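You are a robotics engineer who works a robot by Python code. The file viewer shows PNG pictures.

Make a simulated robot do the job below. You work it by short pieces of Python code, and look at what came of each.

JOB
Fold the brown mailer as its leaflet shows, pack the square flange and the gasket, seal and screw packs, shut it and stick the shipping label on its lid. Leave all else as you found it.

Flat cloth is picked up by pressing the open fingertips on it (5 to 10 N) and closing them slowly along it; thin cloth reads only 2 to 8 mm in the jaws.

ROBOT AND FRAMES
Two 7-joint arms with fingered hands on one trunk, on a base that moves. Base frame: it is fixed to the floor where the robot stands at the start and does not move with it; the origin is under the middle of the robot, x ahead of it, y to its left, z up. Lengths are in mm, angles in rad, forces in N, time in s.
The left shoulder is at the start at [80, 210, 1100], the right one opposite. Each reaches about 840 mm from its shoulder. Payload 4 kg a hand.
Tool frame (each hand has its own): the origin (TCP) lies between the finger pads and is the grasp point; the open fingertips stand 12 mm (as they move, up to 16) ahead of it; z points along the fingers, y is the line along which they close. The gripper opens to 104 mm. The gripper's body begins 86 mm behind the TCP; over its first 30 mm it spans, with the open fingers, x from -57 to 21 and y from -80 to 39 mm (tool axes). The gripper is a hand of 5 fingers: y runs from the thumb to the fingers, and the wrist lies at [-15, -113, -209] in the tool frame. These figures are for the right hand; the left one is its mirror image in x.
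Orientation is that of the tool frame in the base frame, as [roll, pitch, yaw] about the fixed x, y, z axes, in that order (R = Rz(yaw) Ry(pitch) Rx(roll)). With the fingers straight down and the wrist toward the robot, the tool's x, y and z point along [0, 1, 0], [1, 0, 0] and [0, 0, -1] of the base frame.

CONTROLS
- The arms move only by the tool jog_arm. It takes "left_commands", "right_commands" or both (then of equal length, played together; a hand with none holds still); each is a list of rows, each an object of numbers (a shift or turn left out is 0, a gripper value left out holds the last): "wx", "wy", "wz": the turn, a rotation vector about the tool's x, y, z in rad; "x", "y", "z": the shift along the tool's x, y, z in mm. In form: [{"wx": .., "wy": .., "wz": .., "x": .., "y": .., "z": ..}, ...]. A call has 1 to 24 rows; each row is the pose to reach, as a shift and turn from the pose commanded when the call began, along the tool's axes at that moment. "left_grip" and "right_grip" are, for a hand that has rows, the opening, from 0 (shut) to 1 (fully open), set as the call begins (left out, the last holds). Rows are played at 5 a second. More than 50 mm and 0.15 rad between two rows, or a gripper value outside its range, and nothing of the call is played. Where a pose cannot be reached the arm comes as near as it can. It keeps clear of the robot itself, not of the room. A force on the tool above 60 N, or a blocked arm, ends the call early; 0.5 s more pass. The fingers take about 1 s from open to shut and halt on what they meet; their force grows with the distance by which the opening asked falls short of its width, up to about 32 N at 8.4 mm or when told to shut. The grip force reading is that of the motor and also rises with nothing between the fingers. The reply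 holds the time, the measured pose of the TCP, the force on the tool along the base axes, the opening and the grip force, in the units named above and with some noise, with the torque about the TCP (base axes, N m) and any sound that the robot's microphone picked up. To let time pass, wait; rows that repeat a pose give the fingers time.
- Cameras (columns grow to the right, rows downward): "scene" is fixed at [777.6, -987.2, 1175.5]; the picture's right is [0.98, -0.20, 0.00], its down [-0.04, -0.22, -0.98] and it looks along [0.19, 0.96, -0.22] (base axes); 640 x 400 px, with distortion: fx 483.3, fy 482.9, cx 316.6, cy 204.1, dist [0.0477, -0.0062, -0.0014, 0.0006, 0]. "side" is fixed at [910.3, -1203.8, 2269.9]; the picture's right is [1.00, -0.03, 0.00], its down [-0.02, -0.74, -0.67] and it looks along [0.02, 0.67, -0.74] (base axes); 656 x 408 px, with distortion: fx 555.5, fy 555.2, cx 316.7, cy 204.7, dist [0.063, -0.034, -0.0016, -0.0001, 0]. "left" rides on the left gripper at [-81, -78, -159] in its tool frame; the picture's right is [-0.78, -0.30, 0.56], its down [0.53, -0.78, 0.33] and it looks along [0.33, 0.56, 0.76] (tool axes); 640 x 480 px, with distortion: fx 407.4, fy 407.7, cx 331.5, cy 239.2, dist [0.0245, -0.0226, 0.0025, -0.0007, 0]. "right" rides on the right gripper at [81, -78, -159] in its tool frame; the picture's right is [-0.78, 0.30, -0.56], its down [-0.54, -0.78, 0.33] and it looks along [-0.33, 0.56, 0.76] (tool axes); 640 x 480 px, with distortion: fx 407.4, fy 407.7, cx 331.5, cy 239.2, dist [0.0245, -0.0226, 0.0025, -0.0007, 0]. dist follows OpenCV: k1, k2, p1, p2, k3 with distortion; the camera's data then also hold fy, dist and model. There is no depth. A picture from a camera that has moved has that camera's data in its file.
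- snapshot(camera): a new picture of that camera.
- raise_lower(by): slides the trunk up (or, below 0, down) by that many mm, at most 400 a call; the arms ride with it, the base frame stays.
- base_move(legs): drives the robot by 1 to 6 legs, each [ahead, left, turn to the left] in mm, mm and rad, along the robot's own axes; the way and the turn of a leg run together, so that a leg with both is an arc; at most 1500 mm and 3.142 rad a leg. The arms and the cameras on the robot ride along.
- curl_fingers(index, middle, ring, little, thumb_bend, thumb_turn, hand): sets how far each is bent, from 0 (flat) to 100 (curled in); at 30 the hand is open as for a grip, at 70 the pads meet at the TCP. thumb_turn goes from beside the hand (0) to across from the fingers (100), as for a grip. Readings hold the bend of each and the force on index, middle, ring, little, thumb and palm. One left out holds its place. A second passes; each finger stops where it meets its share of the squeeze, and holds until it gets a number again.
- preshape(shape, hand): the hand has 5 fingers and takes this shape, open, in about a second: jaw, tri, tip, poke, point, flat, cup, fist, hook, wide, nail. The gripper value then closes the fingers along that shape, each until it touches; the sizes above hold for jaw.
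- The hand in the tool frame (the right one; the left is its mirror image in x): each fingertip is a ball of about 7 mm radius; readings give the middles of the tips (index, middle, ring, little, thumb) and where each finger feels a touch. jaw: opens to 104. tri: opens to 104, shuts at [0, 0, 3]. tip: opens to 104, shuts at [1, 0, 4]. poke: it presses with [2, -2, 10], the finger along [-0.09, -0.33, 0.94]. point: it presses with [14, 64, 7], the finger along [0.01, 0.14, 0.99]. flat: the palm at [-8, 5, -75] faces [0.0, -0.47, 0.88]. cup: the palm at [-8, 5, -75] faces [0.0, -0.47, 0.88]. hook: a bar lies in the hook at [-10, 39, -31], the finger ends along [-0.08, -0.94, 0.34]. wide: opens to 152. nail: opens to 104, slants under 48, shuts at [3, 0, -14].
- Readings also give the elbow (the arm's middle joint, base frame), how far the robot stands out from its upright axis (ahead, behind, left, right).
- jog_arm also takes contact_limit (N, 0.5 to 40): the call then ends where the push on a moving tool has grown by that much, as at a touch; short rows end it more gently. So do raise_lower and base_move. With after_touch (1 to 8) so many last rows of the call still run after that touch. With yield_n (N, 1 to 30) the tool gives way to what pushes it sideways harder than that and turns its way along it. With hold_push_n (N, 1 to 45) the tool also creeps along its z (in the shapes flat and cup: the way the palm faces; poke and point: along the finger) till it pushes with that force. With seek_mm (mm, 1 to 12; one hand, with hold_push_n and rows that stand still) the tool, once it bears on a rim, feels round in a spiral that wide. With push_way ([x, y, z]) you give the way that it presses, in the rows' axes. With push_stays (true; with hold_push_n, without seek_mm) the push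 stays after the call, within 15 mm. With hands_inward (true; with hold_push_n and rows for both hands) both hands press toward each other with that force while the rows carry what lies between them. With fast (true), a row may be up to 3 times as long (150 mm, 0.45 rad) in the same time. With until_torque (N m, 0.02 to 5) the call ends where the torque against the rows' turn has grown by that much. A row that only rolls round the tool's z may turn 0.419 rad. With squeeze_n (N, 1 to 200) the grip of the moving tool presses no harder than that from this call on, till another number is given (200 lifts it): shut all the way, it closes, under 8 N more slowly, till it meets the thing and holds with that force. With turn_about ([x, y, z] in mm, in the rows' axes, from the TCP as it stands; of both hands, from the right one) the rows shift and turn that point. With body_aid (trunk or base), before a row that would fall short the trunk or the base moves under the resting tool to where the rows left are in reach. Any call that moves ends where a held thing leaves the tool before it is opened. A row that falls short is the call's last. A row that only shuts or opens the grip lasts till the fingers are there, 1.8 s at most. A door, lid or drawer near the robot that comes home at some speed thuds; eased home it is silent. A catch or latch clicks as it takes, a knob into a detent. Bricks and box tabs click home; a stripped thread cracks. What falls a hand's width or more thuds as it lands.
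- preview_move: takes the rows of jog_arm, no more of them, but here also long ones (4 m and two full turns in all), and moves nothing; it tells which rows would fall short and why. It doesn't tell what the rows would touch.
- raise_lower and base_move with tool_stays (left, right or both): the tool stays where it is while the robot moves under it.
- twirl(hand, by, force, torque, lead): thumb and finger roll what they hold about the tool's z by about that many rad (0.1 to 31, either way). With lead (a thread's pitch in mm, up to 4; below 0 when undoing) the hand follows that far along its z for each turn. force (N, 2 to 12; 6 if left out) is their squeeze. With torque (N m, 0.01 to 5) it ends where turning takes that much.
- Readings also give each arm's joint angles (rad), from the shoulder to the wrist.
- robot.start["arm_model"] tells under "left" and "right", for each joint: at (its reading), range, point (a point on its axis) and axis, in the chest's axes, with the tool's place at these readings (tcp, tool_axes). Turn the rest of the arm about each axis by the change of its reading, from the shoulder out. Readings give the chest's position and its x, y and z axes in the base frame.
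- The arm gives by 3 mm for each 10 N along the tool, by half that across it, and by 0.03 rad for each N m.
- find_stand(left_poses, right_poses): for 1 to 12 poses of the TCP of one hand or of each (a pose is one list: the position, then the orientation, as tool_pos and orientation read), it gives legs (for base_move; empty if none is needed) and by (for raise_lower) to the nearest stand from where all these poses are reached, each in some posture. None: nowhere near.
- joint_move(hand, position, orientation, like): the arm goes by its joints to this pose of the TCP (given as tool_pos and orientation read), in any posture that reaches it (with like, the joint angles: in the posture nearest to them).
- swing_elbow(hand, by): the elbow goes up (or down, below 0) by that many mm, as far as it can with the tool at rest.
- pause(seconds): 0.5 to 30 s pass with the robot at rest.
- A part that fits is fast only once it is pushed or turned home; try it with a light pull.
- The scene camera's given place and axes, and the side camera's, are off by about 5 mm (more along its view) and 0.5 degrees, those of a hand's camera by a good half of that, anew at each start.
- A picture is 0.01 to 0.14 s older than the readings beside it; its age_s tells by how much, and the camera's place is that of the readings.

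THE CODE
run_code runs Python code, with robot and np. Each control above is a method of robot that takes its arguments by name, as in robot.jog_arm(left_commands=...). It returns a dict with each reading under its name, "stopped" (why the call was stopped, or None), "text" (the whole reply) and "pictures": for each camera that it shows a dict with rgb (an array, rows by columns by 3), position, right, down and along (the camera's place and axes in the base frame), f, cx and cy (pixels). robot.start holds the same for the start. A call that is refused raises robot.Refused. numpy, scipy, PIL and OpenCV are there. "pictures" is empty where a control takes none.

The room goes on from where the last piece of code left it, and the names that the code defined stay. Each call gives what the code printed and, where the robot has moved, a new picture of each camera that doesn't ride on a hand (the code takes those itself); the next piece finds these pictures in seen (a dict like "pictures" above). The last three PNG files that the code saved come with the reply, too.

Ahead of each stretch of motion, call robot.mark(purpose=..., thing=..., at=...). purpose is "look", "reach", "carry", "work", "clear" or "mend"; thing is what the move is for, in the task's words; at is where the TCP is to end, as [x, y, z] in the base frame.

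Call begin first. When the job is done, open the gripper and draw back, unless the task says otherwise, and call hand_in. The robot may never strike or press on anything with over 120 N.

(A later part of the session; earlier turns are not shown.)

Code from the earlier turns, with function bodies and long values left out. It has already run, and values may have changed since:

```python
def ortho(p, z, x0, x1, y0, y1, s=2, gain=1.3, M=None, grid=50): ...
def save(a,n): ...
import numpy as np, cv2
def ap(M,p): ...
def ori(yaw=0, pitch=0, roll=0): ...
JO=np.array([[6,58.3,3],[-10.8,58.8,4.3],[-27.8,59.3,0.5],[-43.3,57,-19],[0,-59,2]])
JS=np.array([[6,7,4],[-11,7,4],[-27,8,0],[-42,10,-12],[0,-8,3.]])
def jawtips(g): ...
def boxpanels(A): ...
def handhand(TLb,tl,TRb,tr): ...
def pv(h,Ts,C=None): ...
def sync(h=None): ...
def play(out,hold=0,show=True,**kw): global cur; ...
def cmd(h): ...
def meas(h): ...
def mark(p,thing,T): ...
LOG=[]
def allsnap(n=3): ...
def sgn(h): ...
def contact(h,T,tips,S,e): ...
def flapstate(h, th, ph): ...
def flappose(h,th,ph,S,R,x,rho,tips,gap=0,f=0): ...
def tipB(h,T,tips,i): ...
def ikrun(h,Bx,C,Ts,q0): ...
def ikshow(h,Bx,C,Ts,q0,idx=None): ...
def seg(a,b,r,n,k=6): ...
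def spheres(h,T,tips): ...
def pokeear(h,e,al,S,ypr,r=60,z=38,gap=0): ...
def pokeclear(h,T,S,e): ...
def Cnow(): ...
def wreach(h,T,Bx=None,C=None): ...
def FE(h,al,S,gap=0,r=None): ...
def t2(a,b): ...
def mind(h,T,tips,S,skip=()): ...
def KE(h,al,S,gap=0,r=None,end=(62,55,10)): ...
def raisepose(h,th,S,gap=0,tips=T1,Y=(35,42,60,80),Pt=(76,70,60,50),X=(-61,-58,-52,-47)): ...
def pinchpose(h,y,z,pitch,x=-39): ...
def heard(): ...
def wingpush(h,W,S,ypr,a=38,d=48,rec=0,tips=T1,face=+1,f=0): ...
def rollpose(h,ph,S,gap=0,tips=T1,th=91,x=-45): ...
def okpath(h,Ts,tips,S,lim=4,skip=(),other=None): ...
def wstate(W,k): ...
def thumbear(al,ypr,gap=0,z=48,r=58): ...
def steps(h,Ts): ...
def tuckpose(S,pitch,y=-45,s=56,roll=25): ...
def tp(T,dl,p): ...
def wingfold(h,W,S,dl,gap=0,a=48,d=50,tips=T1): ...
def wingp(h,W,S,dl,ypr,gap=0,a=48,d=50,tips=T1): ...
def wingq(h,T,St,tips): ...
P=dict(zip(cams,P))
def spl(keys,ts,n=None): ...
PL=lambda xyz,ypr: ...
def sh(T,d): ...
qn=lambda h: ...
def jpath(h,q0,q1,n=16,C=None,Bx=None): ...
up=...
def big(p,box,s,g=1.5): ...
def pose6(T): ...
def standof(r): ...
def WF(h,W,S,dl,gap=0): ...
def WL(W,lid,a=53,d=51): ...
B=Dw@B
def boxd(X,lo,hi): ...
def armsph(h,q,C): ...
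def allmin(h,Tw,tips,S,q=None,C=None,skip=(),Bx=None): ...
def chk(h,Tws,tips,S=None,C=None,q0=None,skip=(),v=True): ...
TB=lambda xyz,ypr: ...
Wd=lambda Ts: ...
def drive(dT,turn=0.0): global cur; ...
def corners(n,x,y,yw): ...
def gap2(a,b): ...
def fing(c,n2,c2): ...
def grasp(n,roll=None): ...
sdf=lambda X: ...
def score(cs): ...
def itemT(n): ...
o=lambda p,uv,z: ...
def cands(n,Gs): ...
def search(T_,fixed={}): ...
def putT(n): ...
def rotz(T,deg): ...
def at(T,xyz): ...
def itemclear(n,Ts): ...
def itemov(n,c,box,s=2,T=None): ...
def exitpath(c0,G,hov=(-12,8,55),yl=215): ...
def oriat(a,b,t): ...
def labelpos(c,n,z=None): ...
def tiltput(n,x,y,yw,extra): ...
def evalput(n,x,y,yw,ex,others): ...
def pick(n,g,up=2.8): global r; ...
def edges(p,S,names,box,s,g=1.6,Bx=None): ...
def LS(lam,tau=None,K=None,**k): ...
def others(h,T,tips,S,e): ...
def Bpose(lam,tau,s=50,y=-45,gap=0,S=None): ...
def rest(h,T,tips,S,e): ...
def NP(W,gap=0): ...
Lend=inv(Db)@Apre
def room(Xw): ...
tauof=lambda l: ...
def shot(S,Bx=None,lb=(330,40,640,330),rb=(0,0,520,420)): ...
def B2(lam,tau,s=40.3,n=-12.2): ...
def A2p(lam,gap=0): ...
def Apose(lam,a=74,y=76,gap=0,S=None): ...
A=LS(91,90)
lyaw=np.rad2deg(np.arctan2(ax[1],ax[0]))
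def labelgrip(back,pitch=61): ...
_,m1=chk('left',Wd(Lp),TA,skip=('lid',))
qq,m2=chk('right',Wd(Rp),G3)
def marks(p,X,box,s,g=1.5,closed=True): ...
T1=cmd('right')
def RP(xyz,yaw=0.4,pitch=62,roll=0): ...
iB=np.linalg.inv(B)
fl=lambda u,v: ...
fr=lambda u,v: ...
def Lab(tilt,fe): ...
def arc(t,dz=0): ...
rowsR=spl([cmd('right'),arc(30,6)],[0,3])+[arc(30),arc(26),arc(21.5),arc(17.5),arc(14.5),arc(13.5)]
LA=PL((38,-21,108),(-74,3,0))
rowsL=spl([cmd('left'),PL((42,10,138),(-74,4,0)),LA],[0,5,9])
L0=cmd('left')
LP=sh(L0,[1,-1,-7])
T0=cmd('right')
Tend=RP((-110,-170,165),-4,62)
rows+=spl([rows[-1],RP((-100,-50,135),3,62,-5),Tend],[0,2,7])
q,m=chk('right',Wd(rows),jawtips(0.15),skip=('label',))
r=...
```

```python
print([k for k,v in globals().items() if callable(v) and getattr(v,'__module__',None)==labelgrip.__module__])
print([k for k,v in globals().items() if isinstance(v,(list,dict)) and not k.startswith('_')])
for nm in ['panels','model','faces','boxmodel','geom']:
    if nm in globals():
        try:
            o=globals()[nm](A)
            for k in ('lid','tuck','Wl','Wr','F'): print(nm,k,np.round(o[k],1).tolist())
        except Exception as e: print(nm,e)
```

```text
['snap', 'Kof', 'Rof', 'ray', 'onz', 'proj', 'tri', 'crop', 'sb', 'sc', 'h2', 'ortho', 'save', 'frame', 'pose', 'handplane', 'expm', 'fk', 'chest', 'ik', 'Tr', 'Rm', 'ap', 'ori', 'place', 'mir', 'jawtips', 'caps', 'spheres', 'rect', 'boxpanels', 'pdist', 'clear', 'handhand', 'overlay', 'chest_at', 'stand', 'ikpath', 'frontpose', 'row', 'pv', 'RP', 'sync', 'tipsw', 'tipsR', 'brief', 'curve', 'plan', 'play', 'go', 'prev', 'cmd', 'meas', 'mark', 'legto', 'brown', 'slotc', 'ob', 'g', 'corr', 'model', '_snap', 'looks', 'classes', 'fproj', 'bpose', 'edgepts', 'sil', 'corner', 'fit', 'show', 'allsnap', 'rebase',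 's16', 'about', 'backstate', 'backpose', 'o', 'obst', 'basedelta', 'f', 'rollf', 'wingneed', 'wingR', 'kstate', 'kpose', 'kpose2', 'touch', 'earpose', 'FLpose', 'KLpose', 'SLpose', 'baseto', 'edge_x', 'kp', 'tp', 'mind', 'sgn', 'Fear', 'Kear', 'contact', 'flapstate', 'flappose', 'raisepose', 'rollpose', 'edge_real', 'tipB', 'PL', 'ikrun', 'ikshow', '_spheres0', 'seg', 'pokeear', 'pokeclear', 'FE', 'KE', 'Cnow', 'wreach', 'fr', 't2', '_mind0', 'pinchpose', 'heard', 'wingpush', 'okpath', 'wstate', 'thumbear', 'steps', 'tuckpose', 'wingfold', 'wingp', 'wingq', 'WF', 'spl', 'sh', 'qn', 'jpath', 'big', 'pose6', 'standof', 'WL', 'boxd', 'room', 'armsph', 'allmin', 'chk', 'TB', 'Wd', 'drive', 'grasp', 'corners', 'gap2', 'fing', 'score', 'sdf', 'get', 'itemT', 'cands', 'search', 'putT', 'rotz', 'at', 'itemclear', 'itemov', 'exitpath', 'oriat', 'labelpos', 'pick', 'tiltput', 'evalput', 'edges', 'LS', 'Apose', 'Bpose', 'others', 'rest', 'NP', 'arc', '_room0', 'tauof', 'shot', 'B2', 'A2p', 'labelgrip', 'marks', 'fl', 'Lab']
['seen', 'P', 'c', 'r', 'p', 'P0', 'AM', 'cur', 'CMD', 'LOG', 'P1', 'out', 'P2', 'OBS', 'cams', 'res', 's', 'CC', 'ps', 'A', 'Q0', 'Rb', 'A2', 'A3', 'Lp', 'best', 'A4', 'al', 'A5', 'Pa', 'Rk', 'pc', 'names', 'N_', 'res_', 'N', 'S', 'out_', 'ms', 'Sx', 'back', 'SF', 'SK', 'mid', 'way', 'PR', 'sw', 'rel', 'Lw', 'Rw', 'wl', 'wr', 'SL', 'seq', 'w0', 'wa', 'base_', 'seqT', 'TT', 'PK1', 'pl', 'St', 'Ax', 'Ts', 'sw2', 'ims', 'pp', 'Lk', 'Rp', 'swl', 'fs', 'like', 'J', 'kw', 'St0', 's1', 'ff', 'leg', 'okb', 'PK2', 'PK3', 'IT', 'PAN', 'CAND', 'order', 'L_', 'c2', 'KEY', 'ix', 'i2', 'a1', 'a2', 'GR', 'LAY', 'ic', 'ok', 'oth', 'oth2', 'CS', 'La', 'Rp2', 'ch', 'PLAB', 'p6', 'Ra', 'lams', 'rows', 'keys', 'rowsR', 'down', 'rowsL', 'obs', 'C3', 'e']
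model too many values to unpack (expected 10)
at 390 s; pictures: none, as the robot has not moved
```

```python
o=boxpanels(A)
try:
    for k in o:
        if k in ('lid','tuck','Wl','Wr','F','base'): print(k,np.round(o[k],1).tolist() if not isinstance(o[k],tuple) else [np.round(x,1).tolist() for x in o[k]])
except Exception as e: print(type(o),e,o[:3])
print(len(LOG),type(LOG[-1]))
for l in LOG[-24:]:
    if isinstance(l,dict):
        print(l.get('time_s'),l.get('stopped'),[(h,np.round(ap(iB,np.array(l[h+'_tool_pos'],float)[None])[0],0).tolist(),l.get(h+'_force')) for h in ('left','right')])
    else: print(str(l)[:300])
```

```text
.0, 0.0, 0.0], [-0.0, 0.0, -1.0, 76.0], [0.0, 0.0, 0.0, 1.0]], [[0.0, -114.5], [154.0, -114.5], [154.0, 114.5], [0.0, 114.5]]]
Wl [[[-1.0, 0.0, -0.0, 80.2], [0.0, -0.1, -1.0, 114.5], [-0.0, -1.0, 0.1, 76.0], [0.0, 0.0, 0.0, 1.0]], [[2.0, 0.0], [146.0, 0.0], [125.0, 69.0], [68.0, 69.0], [45.0, 58.0], [25.0, 44.0], [8.0, 24.0]]]
Wr [[[-1.0, -0.0, -0.0, 80.2], [0.0, -0.1, 1.0, -114.5], [-0.0, 1.0, 0.1, 76.0], [0.0, 0.0, 0.0, 1.0]], [[2.0, 0.0], [146.0, 0.0], [125.0, -69.0], [68.0, -69.0], [45.0, -58.0], [25.0, -44.0], [8.0, -24.0]]]
tuck [[[0.0, 0.0, 1.0, -73.8], [0.0, 1.0, 0.0, 0.0], [-1.0, 0.0, 0.0, 73.3], [0.0, 0.0, 0.0, 1.0]], [[0.0, -110.0], [58.0, -110.0], [68.0, -105.0], [72.0, -95.0], [72.0, 95.0], [68.0, 105.0], [58.0, 110.0], [0.0, 110.0]]]
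126 <class 'str'>
time_s: 327.9
left_tool_pos: [1030.3, 462.6, 811.4]
left_orientation: [3.138, -0.212, 1.733]
left_force: [-1.1, 0.3, 4.1]
left_torque: [0.0, -0.2, 0.02]
left_grip_width: 84.7
left_grip_force: 0.1
left_shape: jaw
left_bend: [38.0, 38.0, 38.0, 39.0, 37.0, 98.0]
left_finger forces: [3.7, 0.0, 0.1, 0.0,
time_s: 329.0
left_tool_pos: [1030.5, 461.9, 812.7]
left_orientation: [3.138, -0.212, 1.733]
left_force: [1.7, 0.4, 3.5]
left_mean force: [1.11, 0.39, 2.92]
left_torque: [-0.03, -0.19, -0.02]
left_grip_width: 60.2
left_grip_force: 0.0
left_shape: jaw
left_bend: [44.0, 49.0, 49.0, 57.0, 47.0, 99.0]
l
time_s: 330.1
left_tool_pos: [1029.8, 463.5, 814.3]
left_orientation: [-3.141, -0.211, 1.733]
left_force: [-0.3, -0.4, -0.3]
left_mean force: [0.43, 0.23, 0.82]
left_torque: [0.0, -0.03, 0.02]
left_grip_width: 53.3
left_grip_force: 13.6
left_shape: jaw
left_bend: [49.0, 49.0, 54.0, 55.0, 50.0, 100.0
time_s: 335.4
left_tool_pos: [842.0, 187.2, 843.4]
left_orientation: [-3.139, -0.402, 0.775]
left_force: [0.7, 0.4, -0.7]
left_torque: [0.02, 0.0, 0.01]
left_grip_width: 51.4
left_grip_force: 13.4
left_shape: jaw
left_bend: [50.0, 50.0, 54.0, 55.0, 51.0, 100.0]
left_finger forces: [8.1, 4.4, 2.0, 0.
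time_s: 336.4
left_tool_pos: [845.3, 190.4, 817.9]
left_orientation: [-3.14, -0.402, 0.775]
left_force: [0.3, 1.7, 0.7]
left_torque: [-0.01, -0.04, 0.05]
left_grip_width: 51.5
left_grip_force: 14.0
left_shape: jaw
left_bend: [50.0, 50.0, 57.0, 55.0, 51.0, 100.0]
left_finger forces: [8.9, 4.8, 0.0, 0
time_s: 342.3
left_tool_pos: [880.2, 537.4, 865.2]
left_orientation: [-3.136, -0.207, 1.741]
left_force: [0.2, 0.0, 0.2]
left_torque: [0.01, 0.01, -0.01]
left_grip_width: 74.2
left_grip_force: 0.0
left_shape: jaw
left_bend: [41.0, 41.0, 41.0, 43.0, 41.0, 99.0]
left_finger forces: [0.1, 0.0, 0.0, 0.0
time_s: 343.4
left_tool_pos: [885.8, 540.4, 814.5]
left_orientation: [3.138, -0.212, 1.753]
left_force: [-0.3, -0.2, 0.1]
left_torque: [0.02, 0.0, 0.03]
left_grip_width: 92.8
left_grip_force: 0.1
left_shape: jaw
left_bend: [34.0, 34.0, 34.0, 35.0, 34.0, 98.0]
left_finger forces: [0.0, 0.1, 0.0, 0.0,
time_s: 345.8
left_tool_pos: [885.7, 540.0, 814.6]
left_orientation: [3.138, -0.212, 1.753]
left_force: [0.3, 0.1, 1.8]
left_mean force: [0.05, 0.2, 0.39]
left_torque: [-0.02, 0.05, 0.02]
left_grip_width: 64.1
left_grip_force: 15.3
left_shape: jaw
left_bend: [45.0, 44.0, 49.0, 50.0, 46.0, 99.0]
left
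time_s: 350.3
left_tool_pos: [777.1, 247.4, 838.4]
left_orientation: [3.136, -0.385, 0.796]
left_force: [0.0, -0.4, -0.8]
left_torque: [-0.01, 0.02, 0.02]
left_grip_width: 64.1
left_grip_force: 14.8
left_shape: jaw
left_bend: [45.0, 45.0, 49.0, 50.0, 46.0, 99.0]
left_finger forces: [9.0, 4.6, 0.0, 0
time_s: 351.4
left_tool_pos: [780.0, 252.4, 818.3]
left_orientation: [3.136, -0.382, 0.798]
left_force: [0.6, 0.3, 1.5]
left_torque: [-0.06, 0.02, 0.02]
left_grip_width: 64.8
left_grip_force: 15.1
left_shape: jaw
left_bend: [45.0, 44.0, 49.0, 50.0, 46.0, 100.0]
left_finger forces: [8.9, 4.5, 0.1, 0.
time_s: 355.5
left_tool_pos: [743.8, 535.6, 932.7]
left_orientation: [2.602, 0.177, 0.808]
left_force: [-0.8, -0.6, 0.0]
left_torque: [-0.03, 0.0, -0.05]
left_grip_width: 79.9
left_grip_force: 0.1
left_shape: jaw
left_bend: [40.0, 40.0, 39.0, 40.0, 39.0, 99.0]
left_finger forces: [0.0, 0.0, 0.1, 0.1
time_s: 365.6
left_tool_pos: [757.6, 315.3, 912.4]
left_orientation: [2.471, 0.135, 0.648]
left_force: [1.2, -0.4, 0.0]
left_torque: [0.02, 0.04, -0.01]
left_grip_width: 79.9
left_grip_force: 0.0
left_shape: jaw
left_bend: [40.0, 40.0, 39.0, 40.0, 39.0, 99.0]
left_finger forces: [0.0, 0.0, 0.0, 0.1,
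time_s: 366.9
left_tool_pos: [747.7, 302.8, 898.3]
left_orientation: [2.479, 0.055, 0.749]
left_force: [0.4, 0.6, 1.2]
left_torque: [-0.01, -0.01, 0.03]
left_grip_width: 80.3
left_grip_force: 0.1
left_shape: jaw
left_bend: [39.0, 40.0, 39.0, 40.0, 39.0, 99.0]
left_finger forces: [1.0, 0.0, 0.1, 0.1,
time_s: 368.2
left_tool_pos: [738.4, 298.8, 886.9]
left_orientation: [2.472, -0.011, 0.841]
left_force: [1.3, 2.4, 5.1]
left_torque: [-0.13, -0.05, 0.08]
left_grip_width: 80.2
left_grip_force: 0.0
left_shape: jaw
left_bend: [38.0, 40.0, 39.0, 40.0, 39.0, 99.0]
left_finger forces: [4.4, 0.0, 0.0, 0.0
time_s: 370.5
left_tool_pos: [731.2, 292.1, 859.2]
left_orientation: [2.476, -0.082, 0.934]
left_force: [0.8, -0.1, 3.3]
left_torque: [-0.12, -0.05, 0.0]
left_grip_width: 80.3
left_grip_force: 0.1
left_shape: jaw
left_bend: [40.0, 39.0, 39.0, 40.0, 39.0, 99.0]
left_finger forces: [2.7, 0.2, 0.1, 0.0
time_s: 372.1
left_tool_pos: [730.0, 293.6, 872.6]
left_orientation: [2.48, -0.081, 0.934]
left_force: [-0.8, 0.0, 0.2]
left_torque: [0.01, -0.02, -0.02]
left_grip_width: 80.6
left_grip_force: 0.0
left_shape: jaw
left_bend: [40.0, 39.0, 39.0, 40.0, 39.0, 99.0]
left_finger forces: [0.0, 0.0, 0.0, 0.0
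time_s: 374.3
left_tool_pos: [774.2, 299.1, 954.7]
left_orientation: [2.93, -0.054, 1.013]
left_force: [0.0, 0.0, -0.8]
left_torque: [0.02, 0.03, -0.01]
left_grip_width: 80.6
left_grip_force: 0.0
left_shape: jaw
left_bend: [40.0, 39.0, 39.0, 40.0, 39.0, 99.0]
left_finger forces: [0.0, 0.0, 0.0, 0.1,
time_s: 375.6
left_tool_pos: [774.7, 299.2, 954.4]
left_orientation: [2.929, -0.054, 1.013]
left_force: [-0.2, -0.6, 0.1]
left_torque: [-0.05, -0.03, 0.03]
left_grip_width: 80.6
left_grip_force: 0.0
left_shape: jaw
left_bend: [40.0, 39.0, 39.0, 40.0, 39.0, 99.0]
left_finger forces: [0.0, 0.1, 0.0, 0
time_s: 377.9
left_tool_pos: [774.6, 299.3, 954.4]
left_orientation: [2.929, -0.054, 1.013]
left_force: [-1.1, -0.8, 0.1]
left_mean force: [0.25, 0.12, -0.01]
left_torque: [0.0, 0.03, 0.02]
left_grip_width: 80.6
left_grip_force: 0.0
left_shape: jaw
left_bend: [40.0, 39.0, 39.0, 40.0, 39.0, 99.0]
lef
time_s: 379.8
left_tool_pos: [774.7, 299.2, 954.4]
left_orientation: [2.929, -0.054, 1.013]
left_force: [0.3, 0.4, 0.9]
left_torque: [0.02, 0.01, 0.03]
left_grip_width: 80.6
left_grip_force: 0.1
left_shape: jaw
left_bend: [40.0, 39.0, 39.0, 40.0, 39.0, 99.0]
left_finger forces: [0.0, 0.0, 0.1, 0.0, 
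time_s: 383.0
left_tool_pos: [805.3, 271.0, 948.2]
left_orientation: [3.043, -0.001, 1.002]
left_force: [0.3, -0.7, -0.1]
left_torque: [0.01, 0.03, 0.0]
left_grip_width: 0.0
left_grip_force: 14.4
left_shape: jaw
left_bend: [71.0, 71.0, 71.0, 71.0, 70.0, 100.0]
left_finger forces: [0.0, 0.0, 0.0, 0.0
time_s: 385.3
left_tool_pos: [842.5, 214.0, 908.0]
left_orientation: [3.087, 0.002, 1.002]
left_force: [0.3, 0.5, 0.0]
left_torque: [-0.07, 0.02, 0.01]
left_grip_width: 0.0
left_grip_force: 15.0
left_shape: jaw
left_bend: [71.0, 72.0, 71.0, 71.0, 73.0, 100.0]
left_finger forces: [0.1, 0.0, 0.1, 0.0,
time_s: 386.9
left_tool_pos: [844.4, 213.4, 896.7]
left_orientation: [3.082, 0.002, 1.005]
left_force: [0.6, 1.4, 4.7]
left_mean force: [-0.09, 0.44, 3.66]
left_still pressing with: 5
left_torque: [-0.03, -0.02, 0.01]
left_grip_width: 0.0
left_grip_force: 14.5
left_shape: jaw
left_bend: [71.0, 72.0,
time_s: 390.0
left_tool_pos: [844.9, 214.7, 891.4]
left_orientation: [3.082, 0.0, 1.006]
left_force: [-1.5, -0.7, 5.4]
left_still pressing with: 5
left_torque: [-0.04, -0.01, 0.02]
left_grip_width: 0.0
left_grip_force: 15.1
left_shape: jaw
left_bend: [71.0, 72.0, 71.0, 71.0, 73.0, 100.0]
left_finger
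at 390 s; pictures: none, as the robot has not moved
```

```python
print([l for l in LOG if l.startswith('time_s: 370.5')][0][-420:][:0], [x for x in [l for l in LOG if l.startswith('time_s: 370.5')][0].split('\n') if 'stop' in x or 'touch' in x or 'force' in x])
sync('left'); L0=cmd('left')
rows=[L0]*3+[sh(L0,[1,-7,0]),sh(L0,[2,-14,0]),sh(L0,[3,-20,0])]
mark('work','shipping label',rows[-1])
r=play({'left':rows},hold_push_n=9,push_stays=True)
print([l for l in r['text'].split('\n') if l.startswith(('left_touch','left_still','left_mean','sound','stopped','heard'))])
allsnap(3)
save(ortho(P['left'],76,-110,110,-160,160,s=3,M=B,grid=20),'c.png')
```

```text
['left_force: [0.8, -0.1, 3.3]', 'left_grip_force: 0.1', 'left_finger forces: [2.7, 0.2, 0.1, 0.0, 0.0, 0.1]', 'left_touch: [[-5.8, 43.1, 8.7], -, -, -, -]', 'right_force: [-0.7, -0.8, 0.2]', 'right_grip_force: 0.1', 'right_finger forces: [0.0, 0.1, 0.1, 0.0, 0.0, 0.0]']
t 391.6 stopped: None []
  left tcp [ 40.6 -39.5  89.3] ypr [-74.    3.3   0.1] cmd-meas [0. 0. 0.] F [-0.9  3.8  8.5] w 0.0 ff [0.1, 0.1, 0.0, 0.0, 0.0, 0.0]
    tips [[35.1, -43.1, 85.5], [51.1, -38.8, 86.3], [68.4, -35.1, 89.3], [83.1, -32.3, 102.0], [40.4, -36.2, 88.4]] elbow [-92. 351. 195.] q [0.49, 1.25, -1.2, 1.44, 1.32, -1.18, -0.19]
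  right tcp [-113.3 -170.4  172.2] ypr [-3.8 62.  -0.2] cmd-meas [ 2.1  0.5 -3.1] F [ 0.4 -0.2 -0.7] w 15.9 ff [0.0, 0.1, 0.0, 0.0, 0.1, 0.0]
    tips [[-102.1, -164.8, 184.4], [-103.1, -181.7, 183.9], [-108.3, -197.9, 186.2], [-118.5, -211.9, 193.9], [-118.1, -170.6, 156.7]] elbow [-478. -431.  242.] q [1.24, 1.35, -2.31, 2.4, -1.01, -1.21, 1.95]
  note: ["left joints allow a turn about the tool's z of: [1.571, -2.967]"]
['left_still pressing with: 9']
at 392 s; pictures: scene, side, c.png
```

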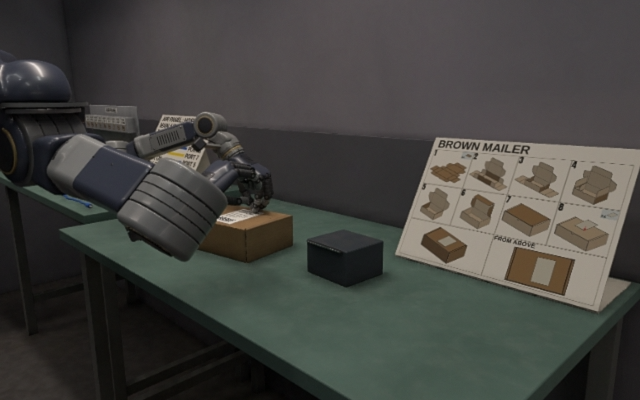

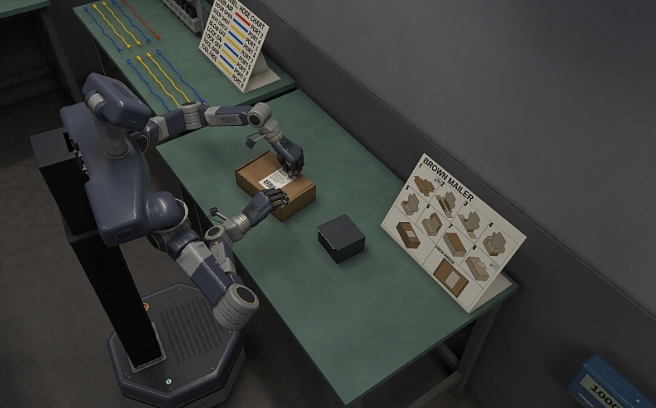

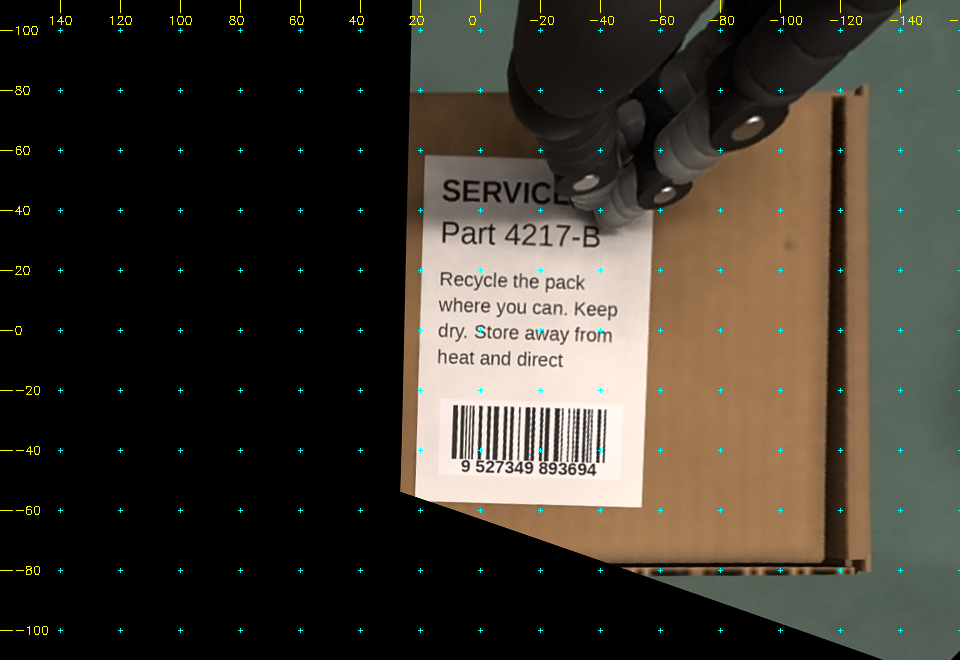

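```python
sync('left'); L0=cmd('left'); z=L0[2,3]
rows=[at(L0,[x,y,z-(40-x)*0.017]) for x,y in [(33,-40),(22,-40),(10,-39.5),(-2,-39),(-14,-39),(-26,-38.5),(-36,-38),(-42,-35)]]
chk('left',Wd(rows),JS*[-1,1,1],skip=('label','lid','tuck','Wl','Wr'))
print(handhand(rows[-1],JS*[-1,1,1],meas('right'),jawtips(.15)))
mark('work','shipping label',rows[-1])
r=play({'left':rows},hold_push_n=9,push_stays=True)
print([l for l in r['text'].split('\n') if l.startswith(('left_touch','left_still','left_mean','sound','stopped','heard'))])
allsnap(3)
save(np.clip(P['left']['rgb']*1.3,0,255).astype(np.uint8),'a.png')
save(big(P['side'],(210,130,340,240),8,1.3),'b.png')
save(ortho(P['left'],76,-110,110,-160,160,s=3,M=B,grid=20),'c.png')
```

```text
left [32.4, 43.1, 49.9, 39.3, 29.5, 21.4, 15.7, 10.8] (10.8, 'F', 'ring3') err 0.0 q [0.57, 1.2, -1.27, 1.76, 1.2, -1.22, 0.06] q4 [1.5 1.8] elbow z 983
(99.6, 'palm', 'index3')
t 393.6 stopped: None []
  left tcp [-40.6 -37.1  86.8] ypr [-73.9   3.6   0.2] cmd-meas [0. 0. 0.] F [ 2.5 -1.1  8.6] w 0.0 ff [0.0, 0.0, 0.0, 0.0, 0.0, 0.0]
    tips [[-46.0, -42.0, 83.2], [-30.0, -36.5, 83.9], [-12.7, -32.7, 86.8], [1.9, -29.8, 99.6], [-40.7, -33.8, 85.9]] elbow [-106.  365.  173.] q [0.56, 1.18, -1.25, 1.76, 1.18, -1.23, 0.06]
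  right tcp [-113.5 -170.5  170.4] ypr [-3.8 62.  -0.2] cmd-meas [ 2.2  0.6 -1.3] F [-0.4  1.2 -0.5] w 15.9 ff [0.0, 0.1, 0.1, 0.0, 0.0, 0.0]
    tips [[-102.3, -165.0, 182.5], [-103.2, -181.9, 182.1], [-108.4, -198.0, 184.4], [-118.6, -212.0, 192.1], [-118.2, -170.7, 154.9]] elbow [-478. -431.  242.] q [1.25, 1.35, -2.31, 2.4, -1.01, -1.21, 1.95]
  note: ["left joints allow a turn about the tool's z of: [2.793, -2.967]"]
['left_still pressing with: 9']
at 394 s; pictures: scene, side, a.png, b.png, c.png
```

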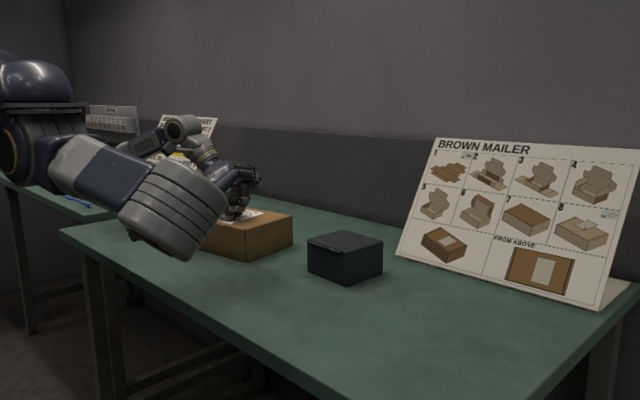

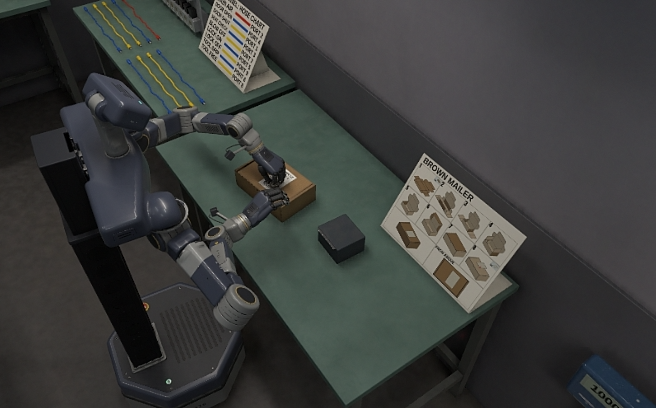

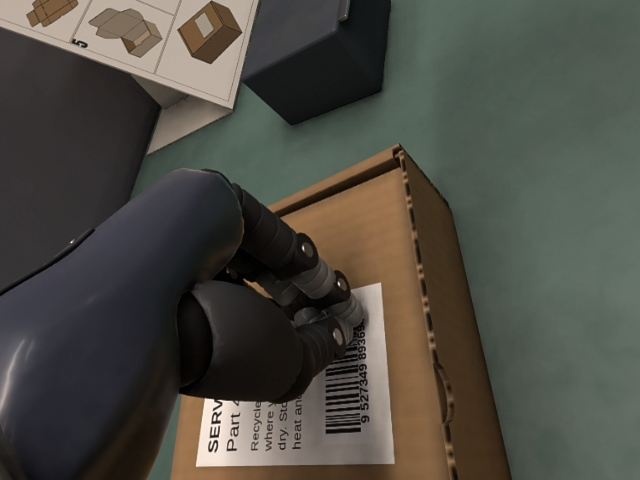

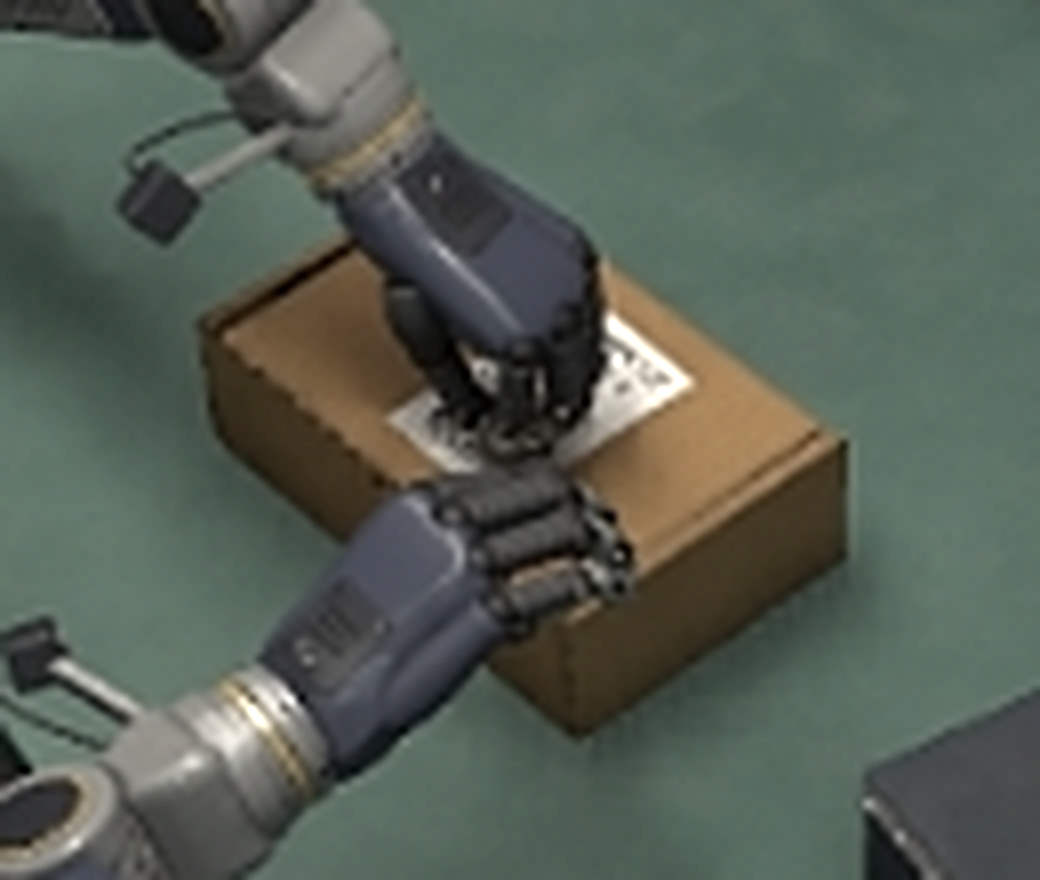

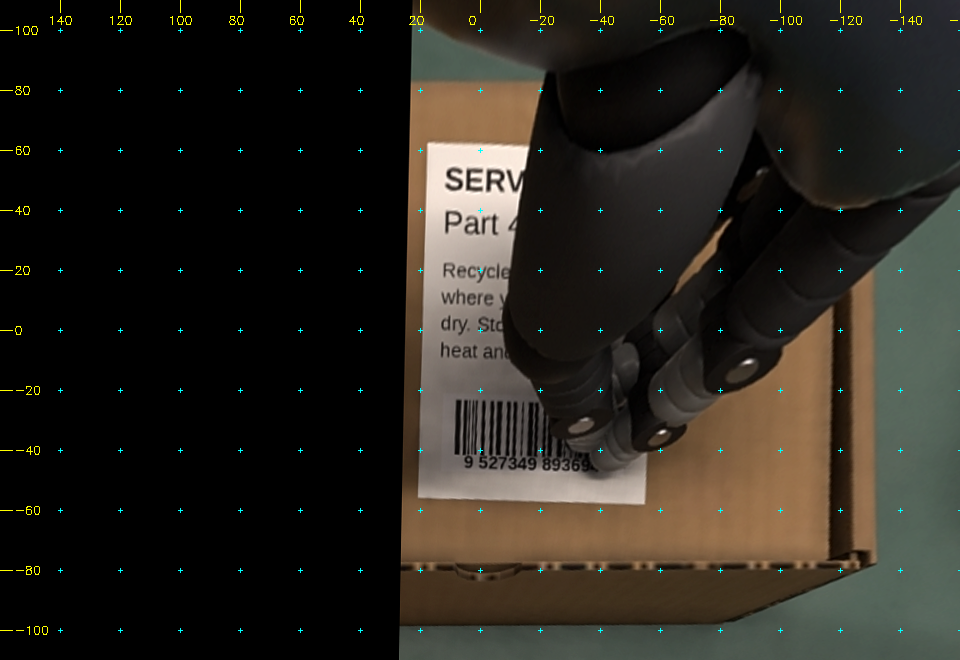

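```python
sync('left'); L0=cmd('left'); z=L0[2,3]
pts=[(-42,-27),(-42,-15),(-42,-3),(-38,6),(-27,8),(-14,8),(0,7.5),(14,7),(27,7),(38,6),(42,0),(37,-9),(26,-15),(13,-17),(2,-18),(-2,-18)]
rows=[at(L0,[x,y,z+(x+41)*0.028]) for x,y in pts]
chk('left',Wd(rows),JS*[-1,1,1],skip=('label','lid','tuck','Wl','Wr'))
print(steps('left',rows))
mark('work','shipping label',rows[-1])
r=play({'left':rows},hold_push_n=9)
print([l for l in r['text'].split('\n') if l.startswith(('left_touch','left_still','left_mean','sound','stopped','heard'))])
print(r['text'][-300:])
allsnap(3)
save(np.clip(P['left']['rgb']*1.3,0,255).astype(np.uint8),'a.png')
save(ortho(P['left'],76,-110,110,-160,160,s=3,M=B,grid=20),'c.png')
```

```text
left [10.1, 10.1, 10.1, 13.4, 20.0, 28.9, 40.7, 50.8, 38.1, 27.5, 23.7, 28.4, 39.1, 51.8, 42.4, 38.9] (10.1, 'F', 'ring3') err 0.0 q [0.6, 1.19, -1.22, 1.65, 1.26, -1.22, -0.1] q4 [1.5 1.8] elbow z 969
(np.float64(14.014409156293391), 0.0)
t 397.2 stopped: None []
  left tcp [ -1.3 -19.4  87.5] ypr [-73.9   3.6   0.3] cmd-meas [0. 0. 0.] F [3.1 0.6 8.3] w 0.0 ff [0.0, 0.1, 0.1, 0.0, 0.0, 0.0]
    tips [[-8.0, -23.5, 83.3], [9.3, -18.8, 84.6], [26.6, -15.0, 87.6], [41.2, -12.0, 100.3], [-1.5, -17.9, 86.5]] elbow [-108.  369.  169.] q [0.59, 1.17, -1.19, 1.66, 1.23, -1.25, -0.1]
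  right tcp [-113.2 -170.6  170.9] ypr [-3.8 62.  -0.2] cmd-meas [ 2.   0.7 -1.8] F [-0.7  0.2  0.5] w 15.9 ff [0.0, 0.1, 0.1, 0.1, 0.0, 0.0]
    tips [[-102.0, -165.0, 183.0], [-103.0, -181.9, 182.6], [-108.2, -198.1, 184.9], [-118.4, -212.1, 192.6], [-118.0, -170.8, 155.4]] elbow [-481. -431.  244.] q [1.25, 1.36, -2.31, 2.4, -1.01, -1.21, 1.95]
  note: ["left joints allow a turn about the tool's z of: [2.618, -3.142]"]
[]
turn about the tool's z of: [2.618, -3.142]
trunk travel left (down, up): [-472.0, 368.0]
robot x, y, heading: [368.8, -59.9, 0.446]
stands out: [570.0, 270.0, 453.0, 557.0]
chest position: [372.6, -58.4, 1096.6]
chest axes: [[0.9024, 0.431, -0.0019], [-0.431, 0.9024, 0.0003], [0.0018, 0.0005, 1.0]]
at 397 s; pictures: scene, side, a.png, c.png
```

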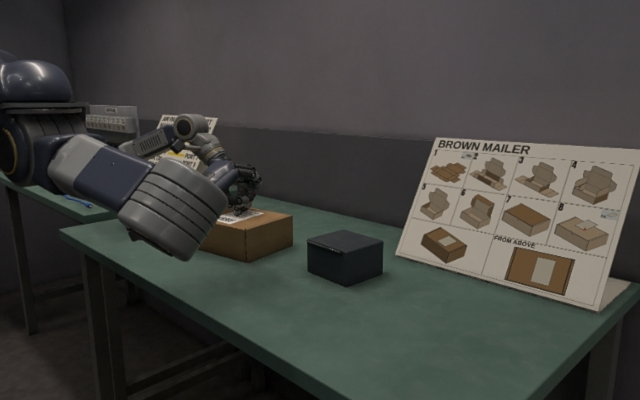

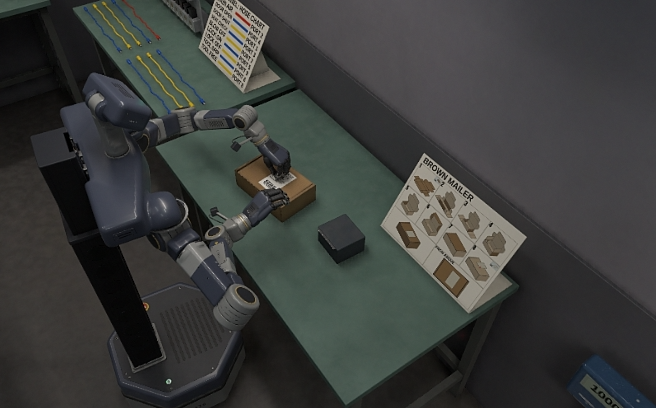

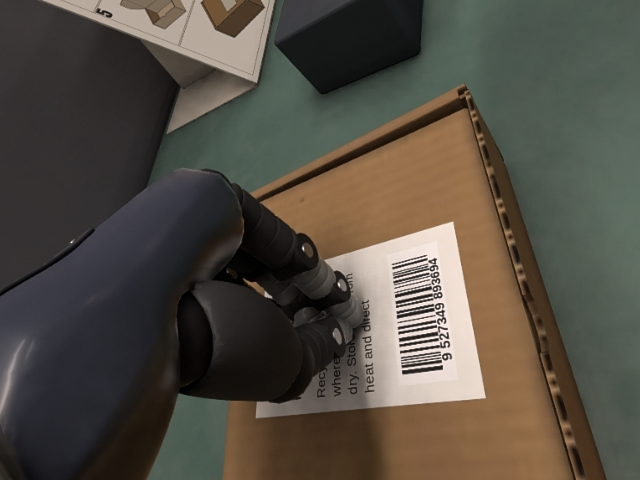

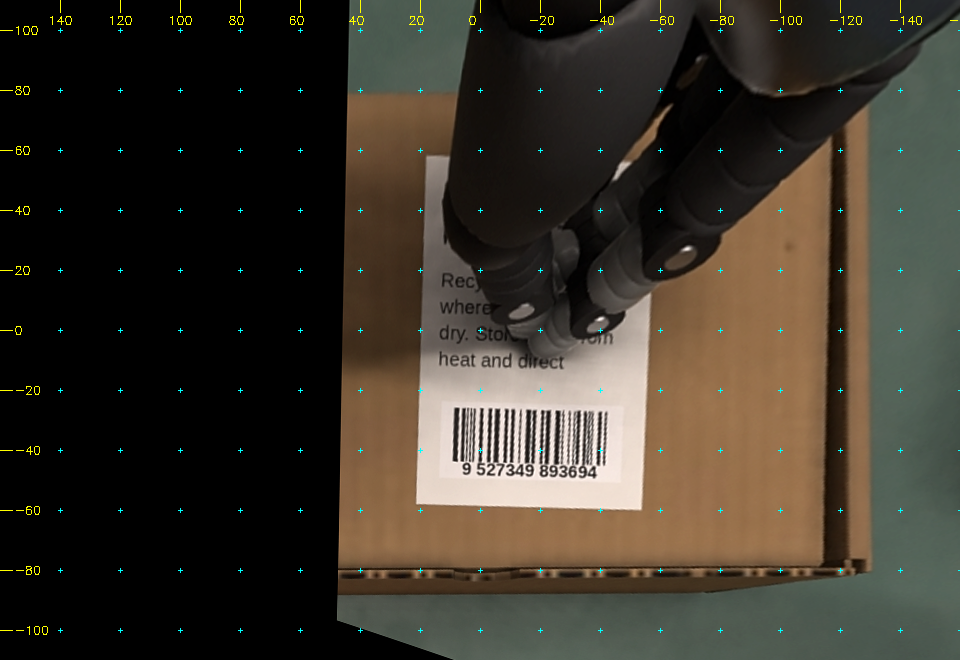

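```python
sync(); L0=cmd('left'); R0=cmd('right')
Lend=PL((-10,170,235),(-66,14,3)); Rend=RP((-125,-270,225),-10,60)
up=[sh(L0,[0,0,6]),sh(L0,[0,3,20]),sh(L0,[0,12,42])]
rowsL=spl([up[-1],PL((-4,70,185),(-71,9,1)),Lend],[0,3,8])
rowsR=spl([R0,Rend],[0,8])
q,m1=chk('left',Wd(up[1:]),JS*[-1,1,1],skip=('label',)); q,m2=chk('left',Wd(rowsL),JO*[-1,1,1],q0=q,skip=('label',)); q,m3=chk('right',Wd(rowsR),JO,skip=('label',))
print(steps('left',up+rowsL),steps('right',rowsR))
tl=pv('left',Wd(up+rowsL))['text'][:60]; tr=pv('right',Wd(rowsR))['text'][:60]; print(tl,tr)
if min(m1[0],m2[0],m3[0])>10 and tl.startswith('every') and tr.startswith('every') and steps('left',up+rowsL)[0]<50:
    mark('clear','shipping label',Lend)
    r=play({'left':up},show=False)
    r=play({'left':rowsL,'right':rowsR},left_grip=1.0,right_grip=1.0)
    allsnap(6)
    save(np.clip(P['left']['rgb']*1.3,0,255).astype(np.uint8),'a.png')
    save(big(P['side'],(210,130,380,280),6,1.3),'b.png')
    save(ortho(P['left'],75,-110,110,-160,160,s=3,M=B,grid=20),'c.png')
```

```text
Traceback (most recent call last):
  File "code223", line 2, in <module>
    Lend=PL((-10,170,235),(-66,14,3)); Rend=RP((-125,-270,225),-10,60)
  File "code143", line 18, in <lambda>
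    PL=lambda xyz,ypr: place(ori(*ypr),np.array(xyz,float))
                             ~~~^^^^^^
ValueError: matmul: Input operand 1 has a mismatch in its core dimension 0, with gufunc signature (n?,k),(k,m?)->(n?,m?) (size 4 is different from 3)
at 397 s; pictures: none, as the robot has not moved
```

```python
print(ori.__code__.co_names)
Rr0=cmd('right')
R0=np.array([[0,1,0],[1,0,0],[0,0,-1.]])
print(np.abs(ori(lyaw,61,0)-T1[:3,:3]).max(), np.abs(PL((38,-21,108),(-74,3,0))-LA).max())
assert np.abs(PL((38,-21,108),(-74,3,0))-LA).max()<1e-6
L0=cmd('left')
Lend=PL((-10,170,235),(-66,14,3)); Rend=RP((-125,-270,225),-10,60)
up=[sh(L0,[0,0,6]),sh(L0,[0,3,20]),sh(L0,[0,12,42])]
rowsL=spl([up[-1],PL((-4,70,185),(-71,9,1)),Lend],[0,3,8])
rowsR=spl([Rr0,Rend],[0,8])
q,m1=chk('left',Wd(up[1:]),JS*[-1,1,1],skip=('label',)); q,m2=chk('left',Wd(rowsL),JO*[-1,1,1],q0=q,skip=('label',)); q,m3=chk('right',Wd(rowsR),JO,skip=('label',))
print(steps('left',up+rowsL),steps('right',rowsR))
tl=pv('left',Wd(up+rowsL))['text'][:60]; tr=pv('right',Wd(rowsR))['text'][:60]; print(tl,tr)
if min(m1[0],m2[0],m3[0])>10 and tl.startswith('every') and tr.startswith('every') and steps('left',up+rowsL)[0]<50:
    mark('clear','shipping label',Lend)
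    r=play({'left':up},show=False)
    r=play({'left':rowsL,'right':rowsR},left_grip=1.0,right_grip=1.0)
    allsnap(6)
    save(np.clip(P['left']['rgb']*1.3,0,255).astype(np.uint8),'a.png')
    save(big(P['side'],(210,130,380,280),6,1.3),'b.png')
    save(ortho(P['left'],75,-110,110,-160,160,s=3,M=B,grid=20),'c.png')
```

```text
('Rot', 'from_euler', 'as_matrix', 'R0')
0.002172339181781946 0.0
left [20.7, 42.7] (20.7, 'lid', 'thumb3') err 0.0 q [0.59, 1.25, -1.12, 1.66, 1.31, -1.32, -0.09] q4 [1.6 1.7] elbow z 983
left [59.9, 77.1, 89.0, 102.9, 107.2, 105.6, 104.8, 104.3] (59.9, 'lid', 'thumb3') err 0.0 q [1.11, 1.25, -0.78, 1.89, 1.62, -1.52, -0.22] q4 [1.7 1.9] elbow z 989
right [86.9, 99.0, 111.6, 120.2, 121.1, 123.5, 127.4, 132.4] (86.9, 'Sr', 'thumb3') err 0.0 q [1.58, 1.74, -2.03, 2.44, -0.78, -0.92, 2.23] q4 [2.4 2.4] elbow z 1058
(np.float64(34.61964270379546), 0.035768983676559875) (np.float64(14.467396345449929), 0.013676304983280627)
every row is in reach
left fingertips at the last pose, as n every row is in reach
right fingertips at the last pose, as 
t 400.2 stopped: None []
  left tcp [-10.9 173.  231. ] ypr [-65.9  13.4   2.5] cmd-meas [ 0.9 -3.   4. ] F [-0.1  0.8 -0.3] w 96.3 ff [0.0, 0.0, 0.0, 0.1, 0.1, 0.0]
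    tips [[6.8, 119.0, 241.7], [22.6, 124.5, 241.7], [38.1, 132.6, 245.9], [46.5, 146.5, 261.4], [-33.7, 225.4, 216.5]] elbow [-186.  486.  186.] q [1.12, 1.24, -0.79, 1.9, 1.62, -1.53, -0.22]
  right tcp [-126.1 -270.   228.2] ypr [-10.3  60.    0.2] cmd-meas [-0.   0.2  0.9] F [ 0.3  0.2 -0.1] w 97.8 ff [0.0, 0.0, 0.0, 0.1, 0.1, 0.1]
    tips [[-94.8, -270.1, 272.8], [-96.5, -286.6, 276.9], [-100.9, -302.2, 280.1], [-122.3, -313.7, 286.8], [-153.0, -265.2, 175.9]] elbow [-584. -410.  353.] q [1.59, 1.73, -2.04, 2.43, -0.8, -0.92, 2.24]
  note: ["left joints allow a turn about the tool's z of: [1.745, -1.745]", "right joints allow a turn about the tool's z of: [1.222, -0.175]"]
at 415 s; pictures: scene, side, a.png, b.png, c.png
```

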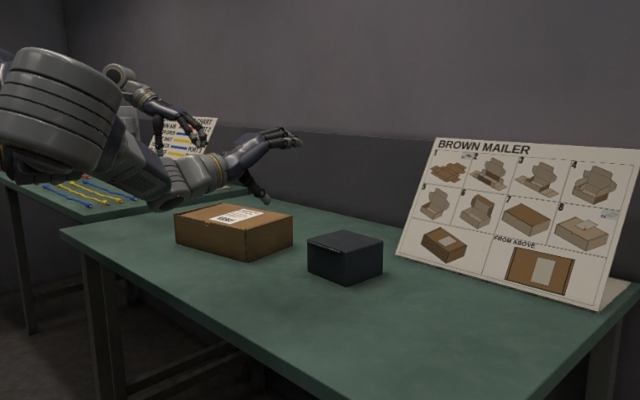

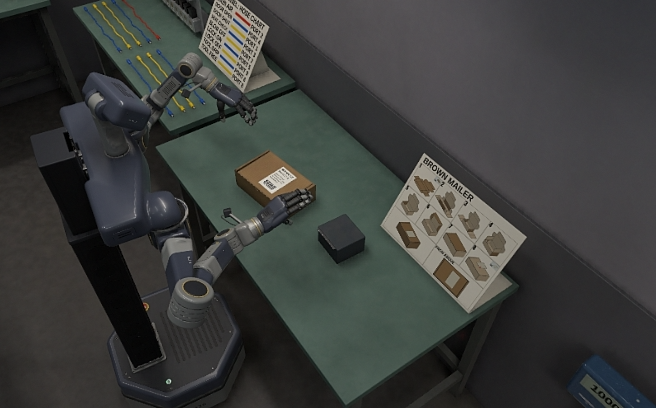

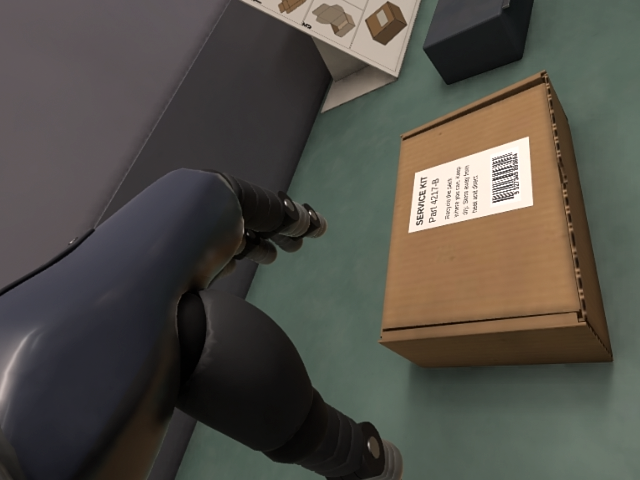

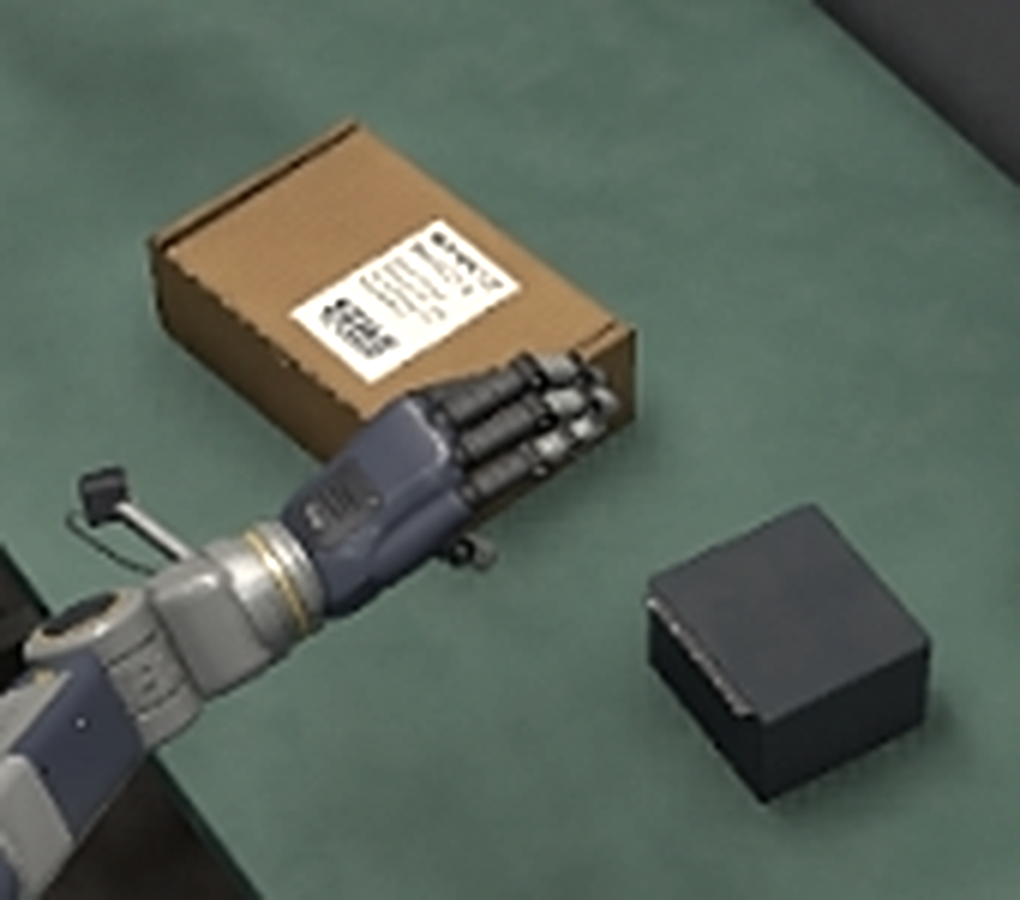

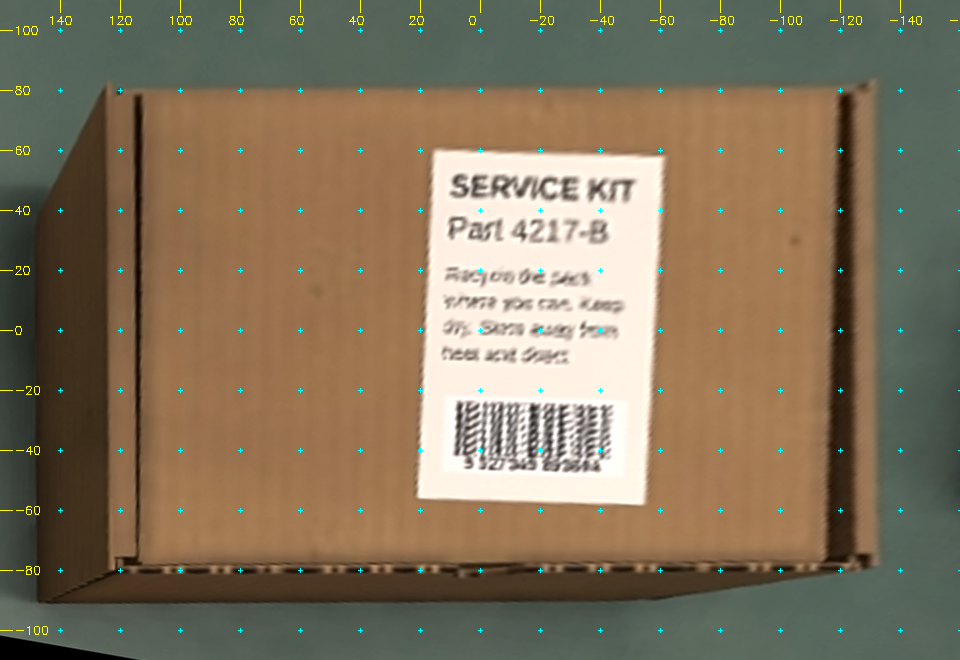

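```python
a=P['left']['rgb'].astype(float); s_old=P['scene']['rgb'].astype(float)
l2=robot.snapshot(camera='left'); print([x for x in l2['text'].split('\n') if x.startswith(('time','left_grip_w','right_grip_w','left_tool_pos','right_tool_pos'))])
allsnap(4)
st=robot.start['pictures']
save(np.vstack([np.clip(st['side']['rgb']*1.4,0,255),np.clip(P['side']['rgb']*1.4,0,255)]).astype(np.uint8),'a.png')
save(big(P['scene'],(160,180,400,300),5,1.7),'b.png')
save(big(P['left'],(360,50,630,380),3,1.4),'c.png')
print(np.abs(P['scene']['rgb'].astype(float)-s_old)[200:270,170:300].mean())
```

```text
[]
0.39406593406593404
at 426 s; pictures: a.png, b.png, c.png
```

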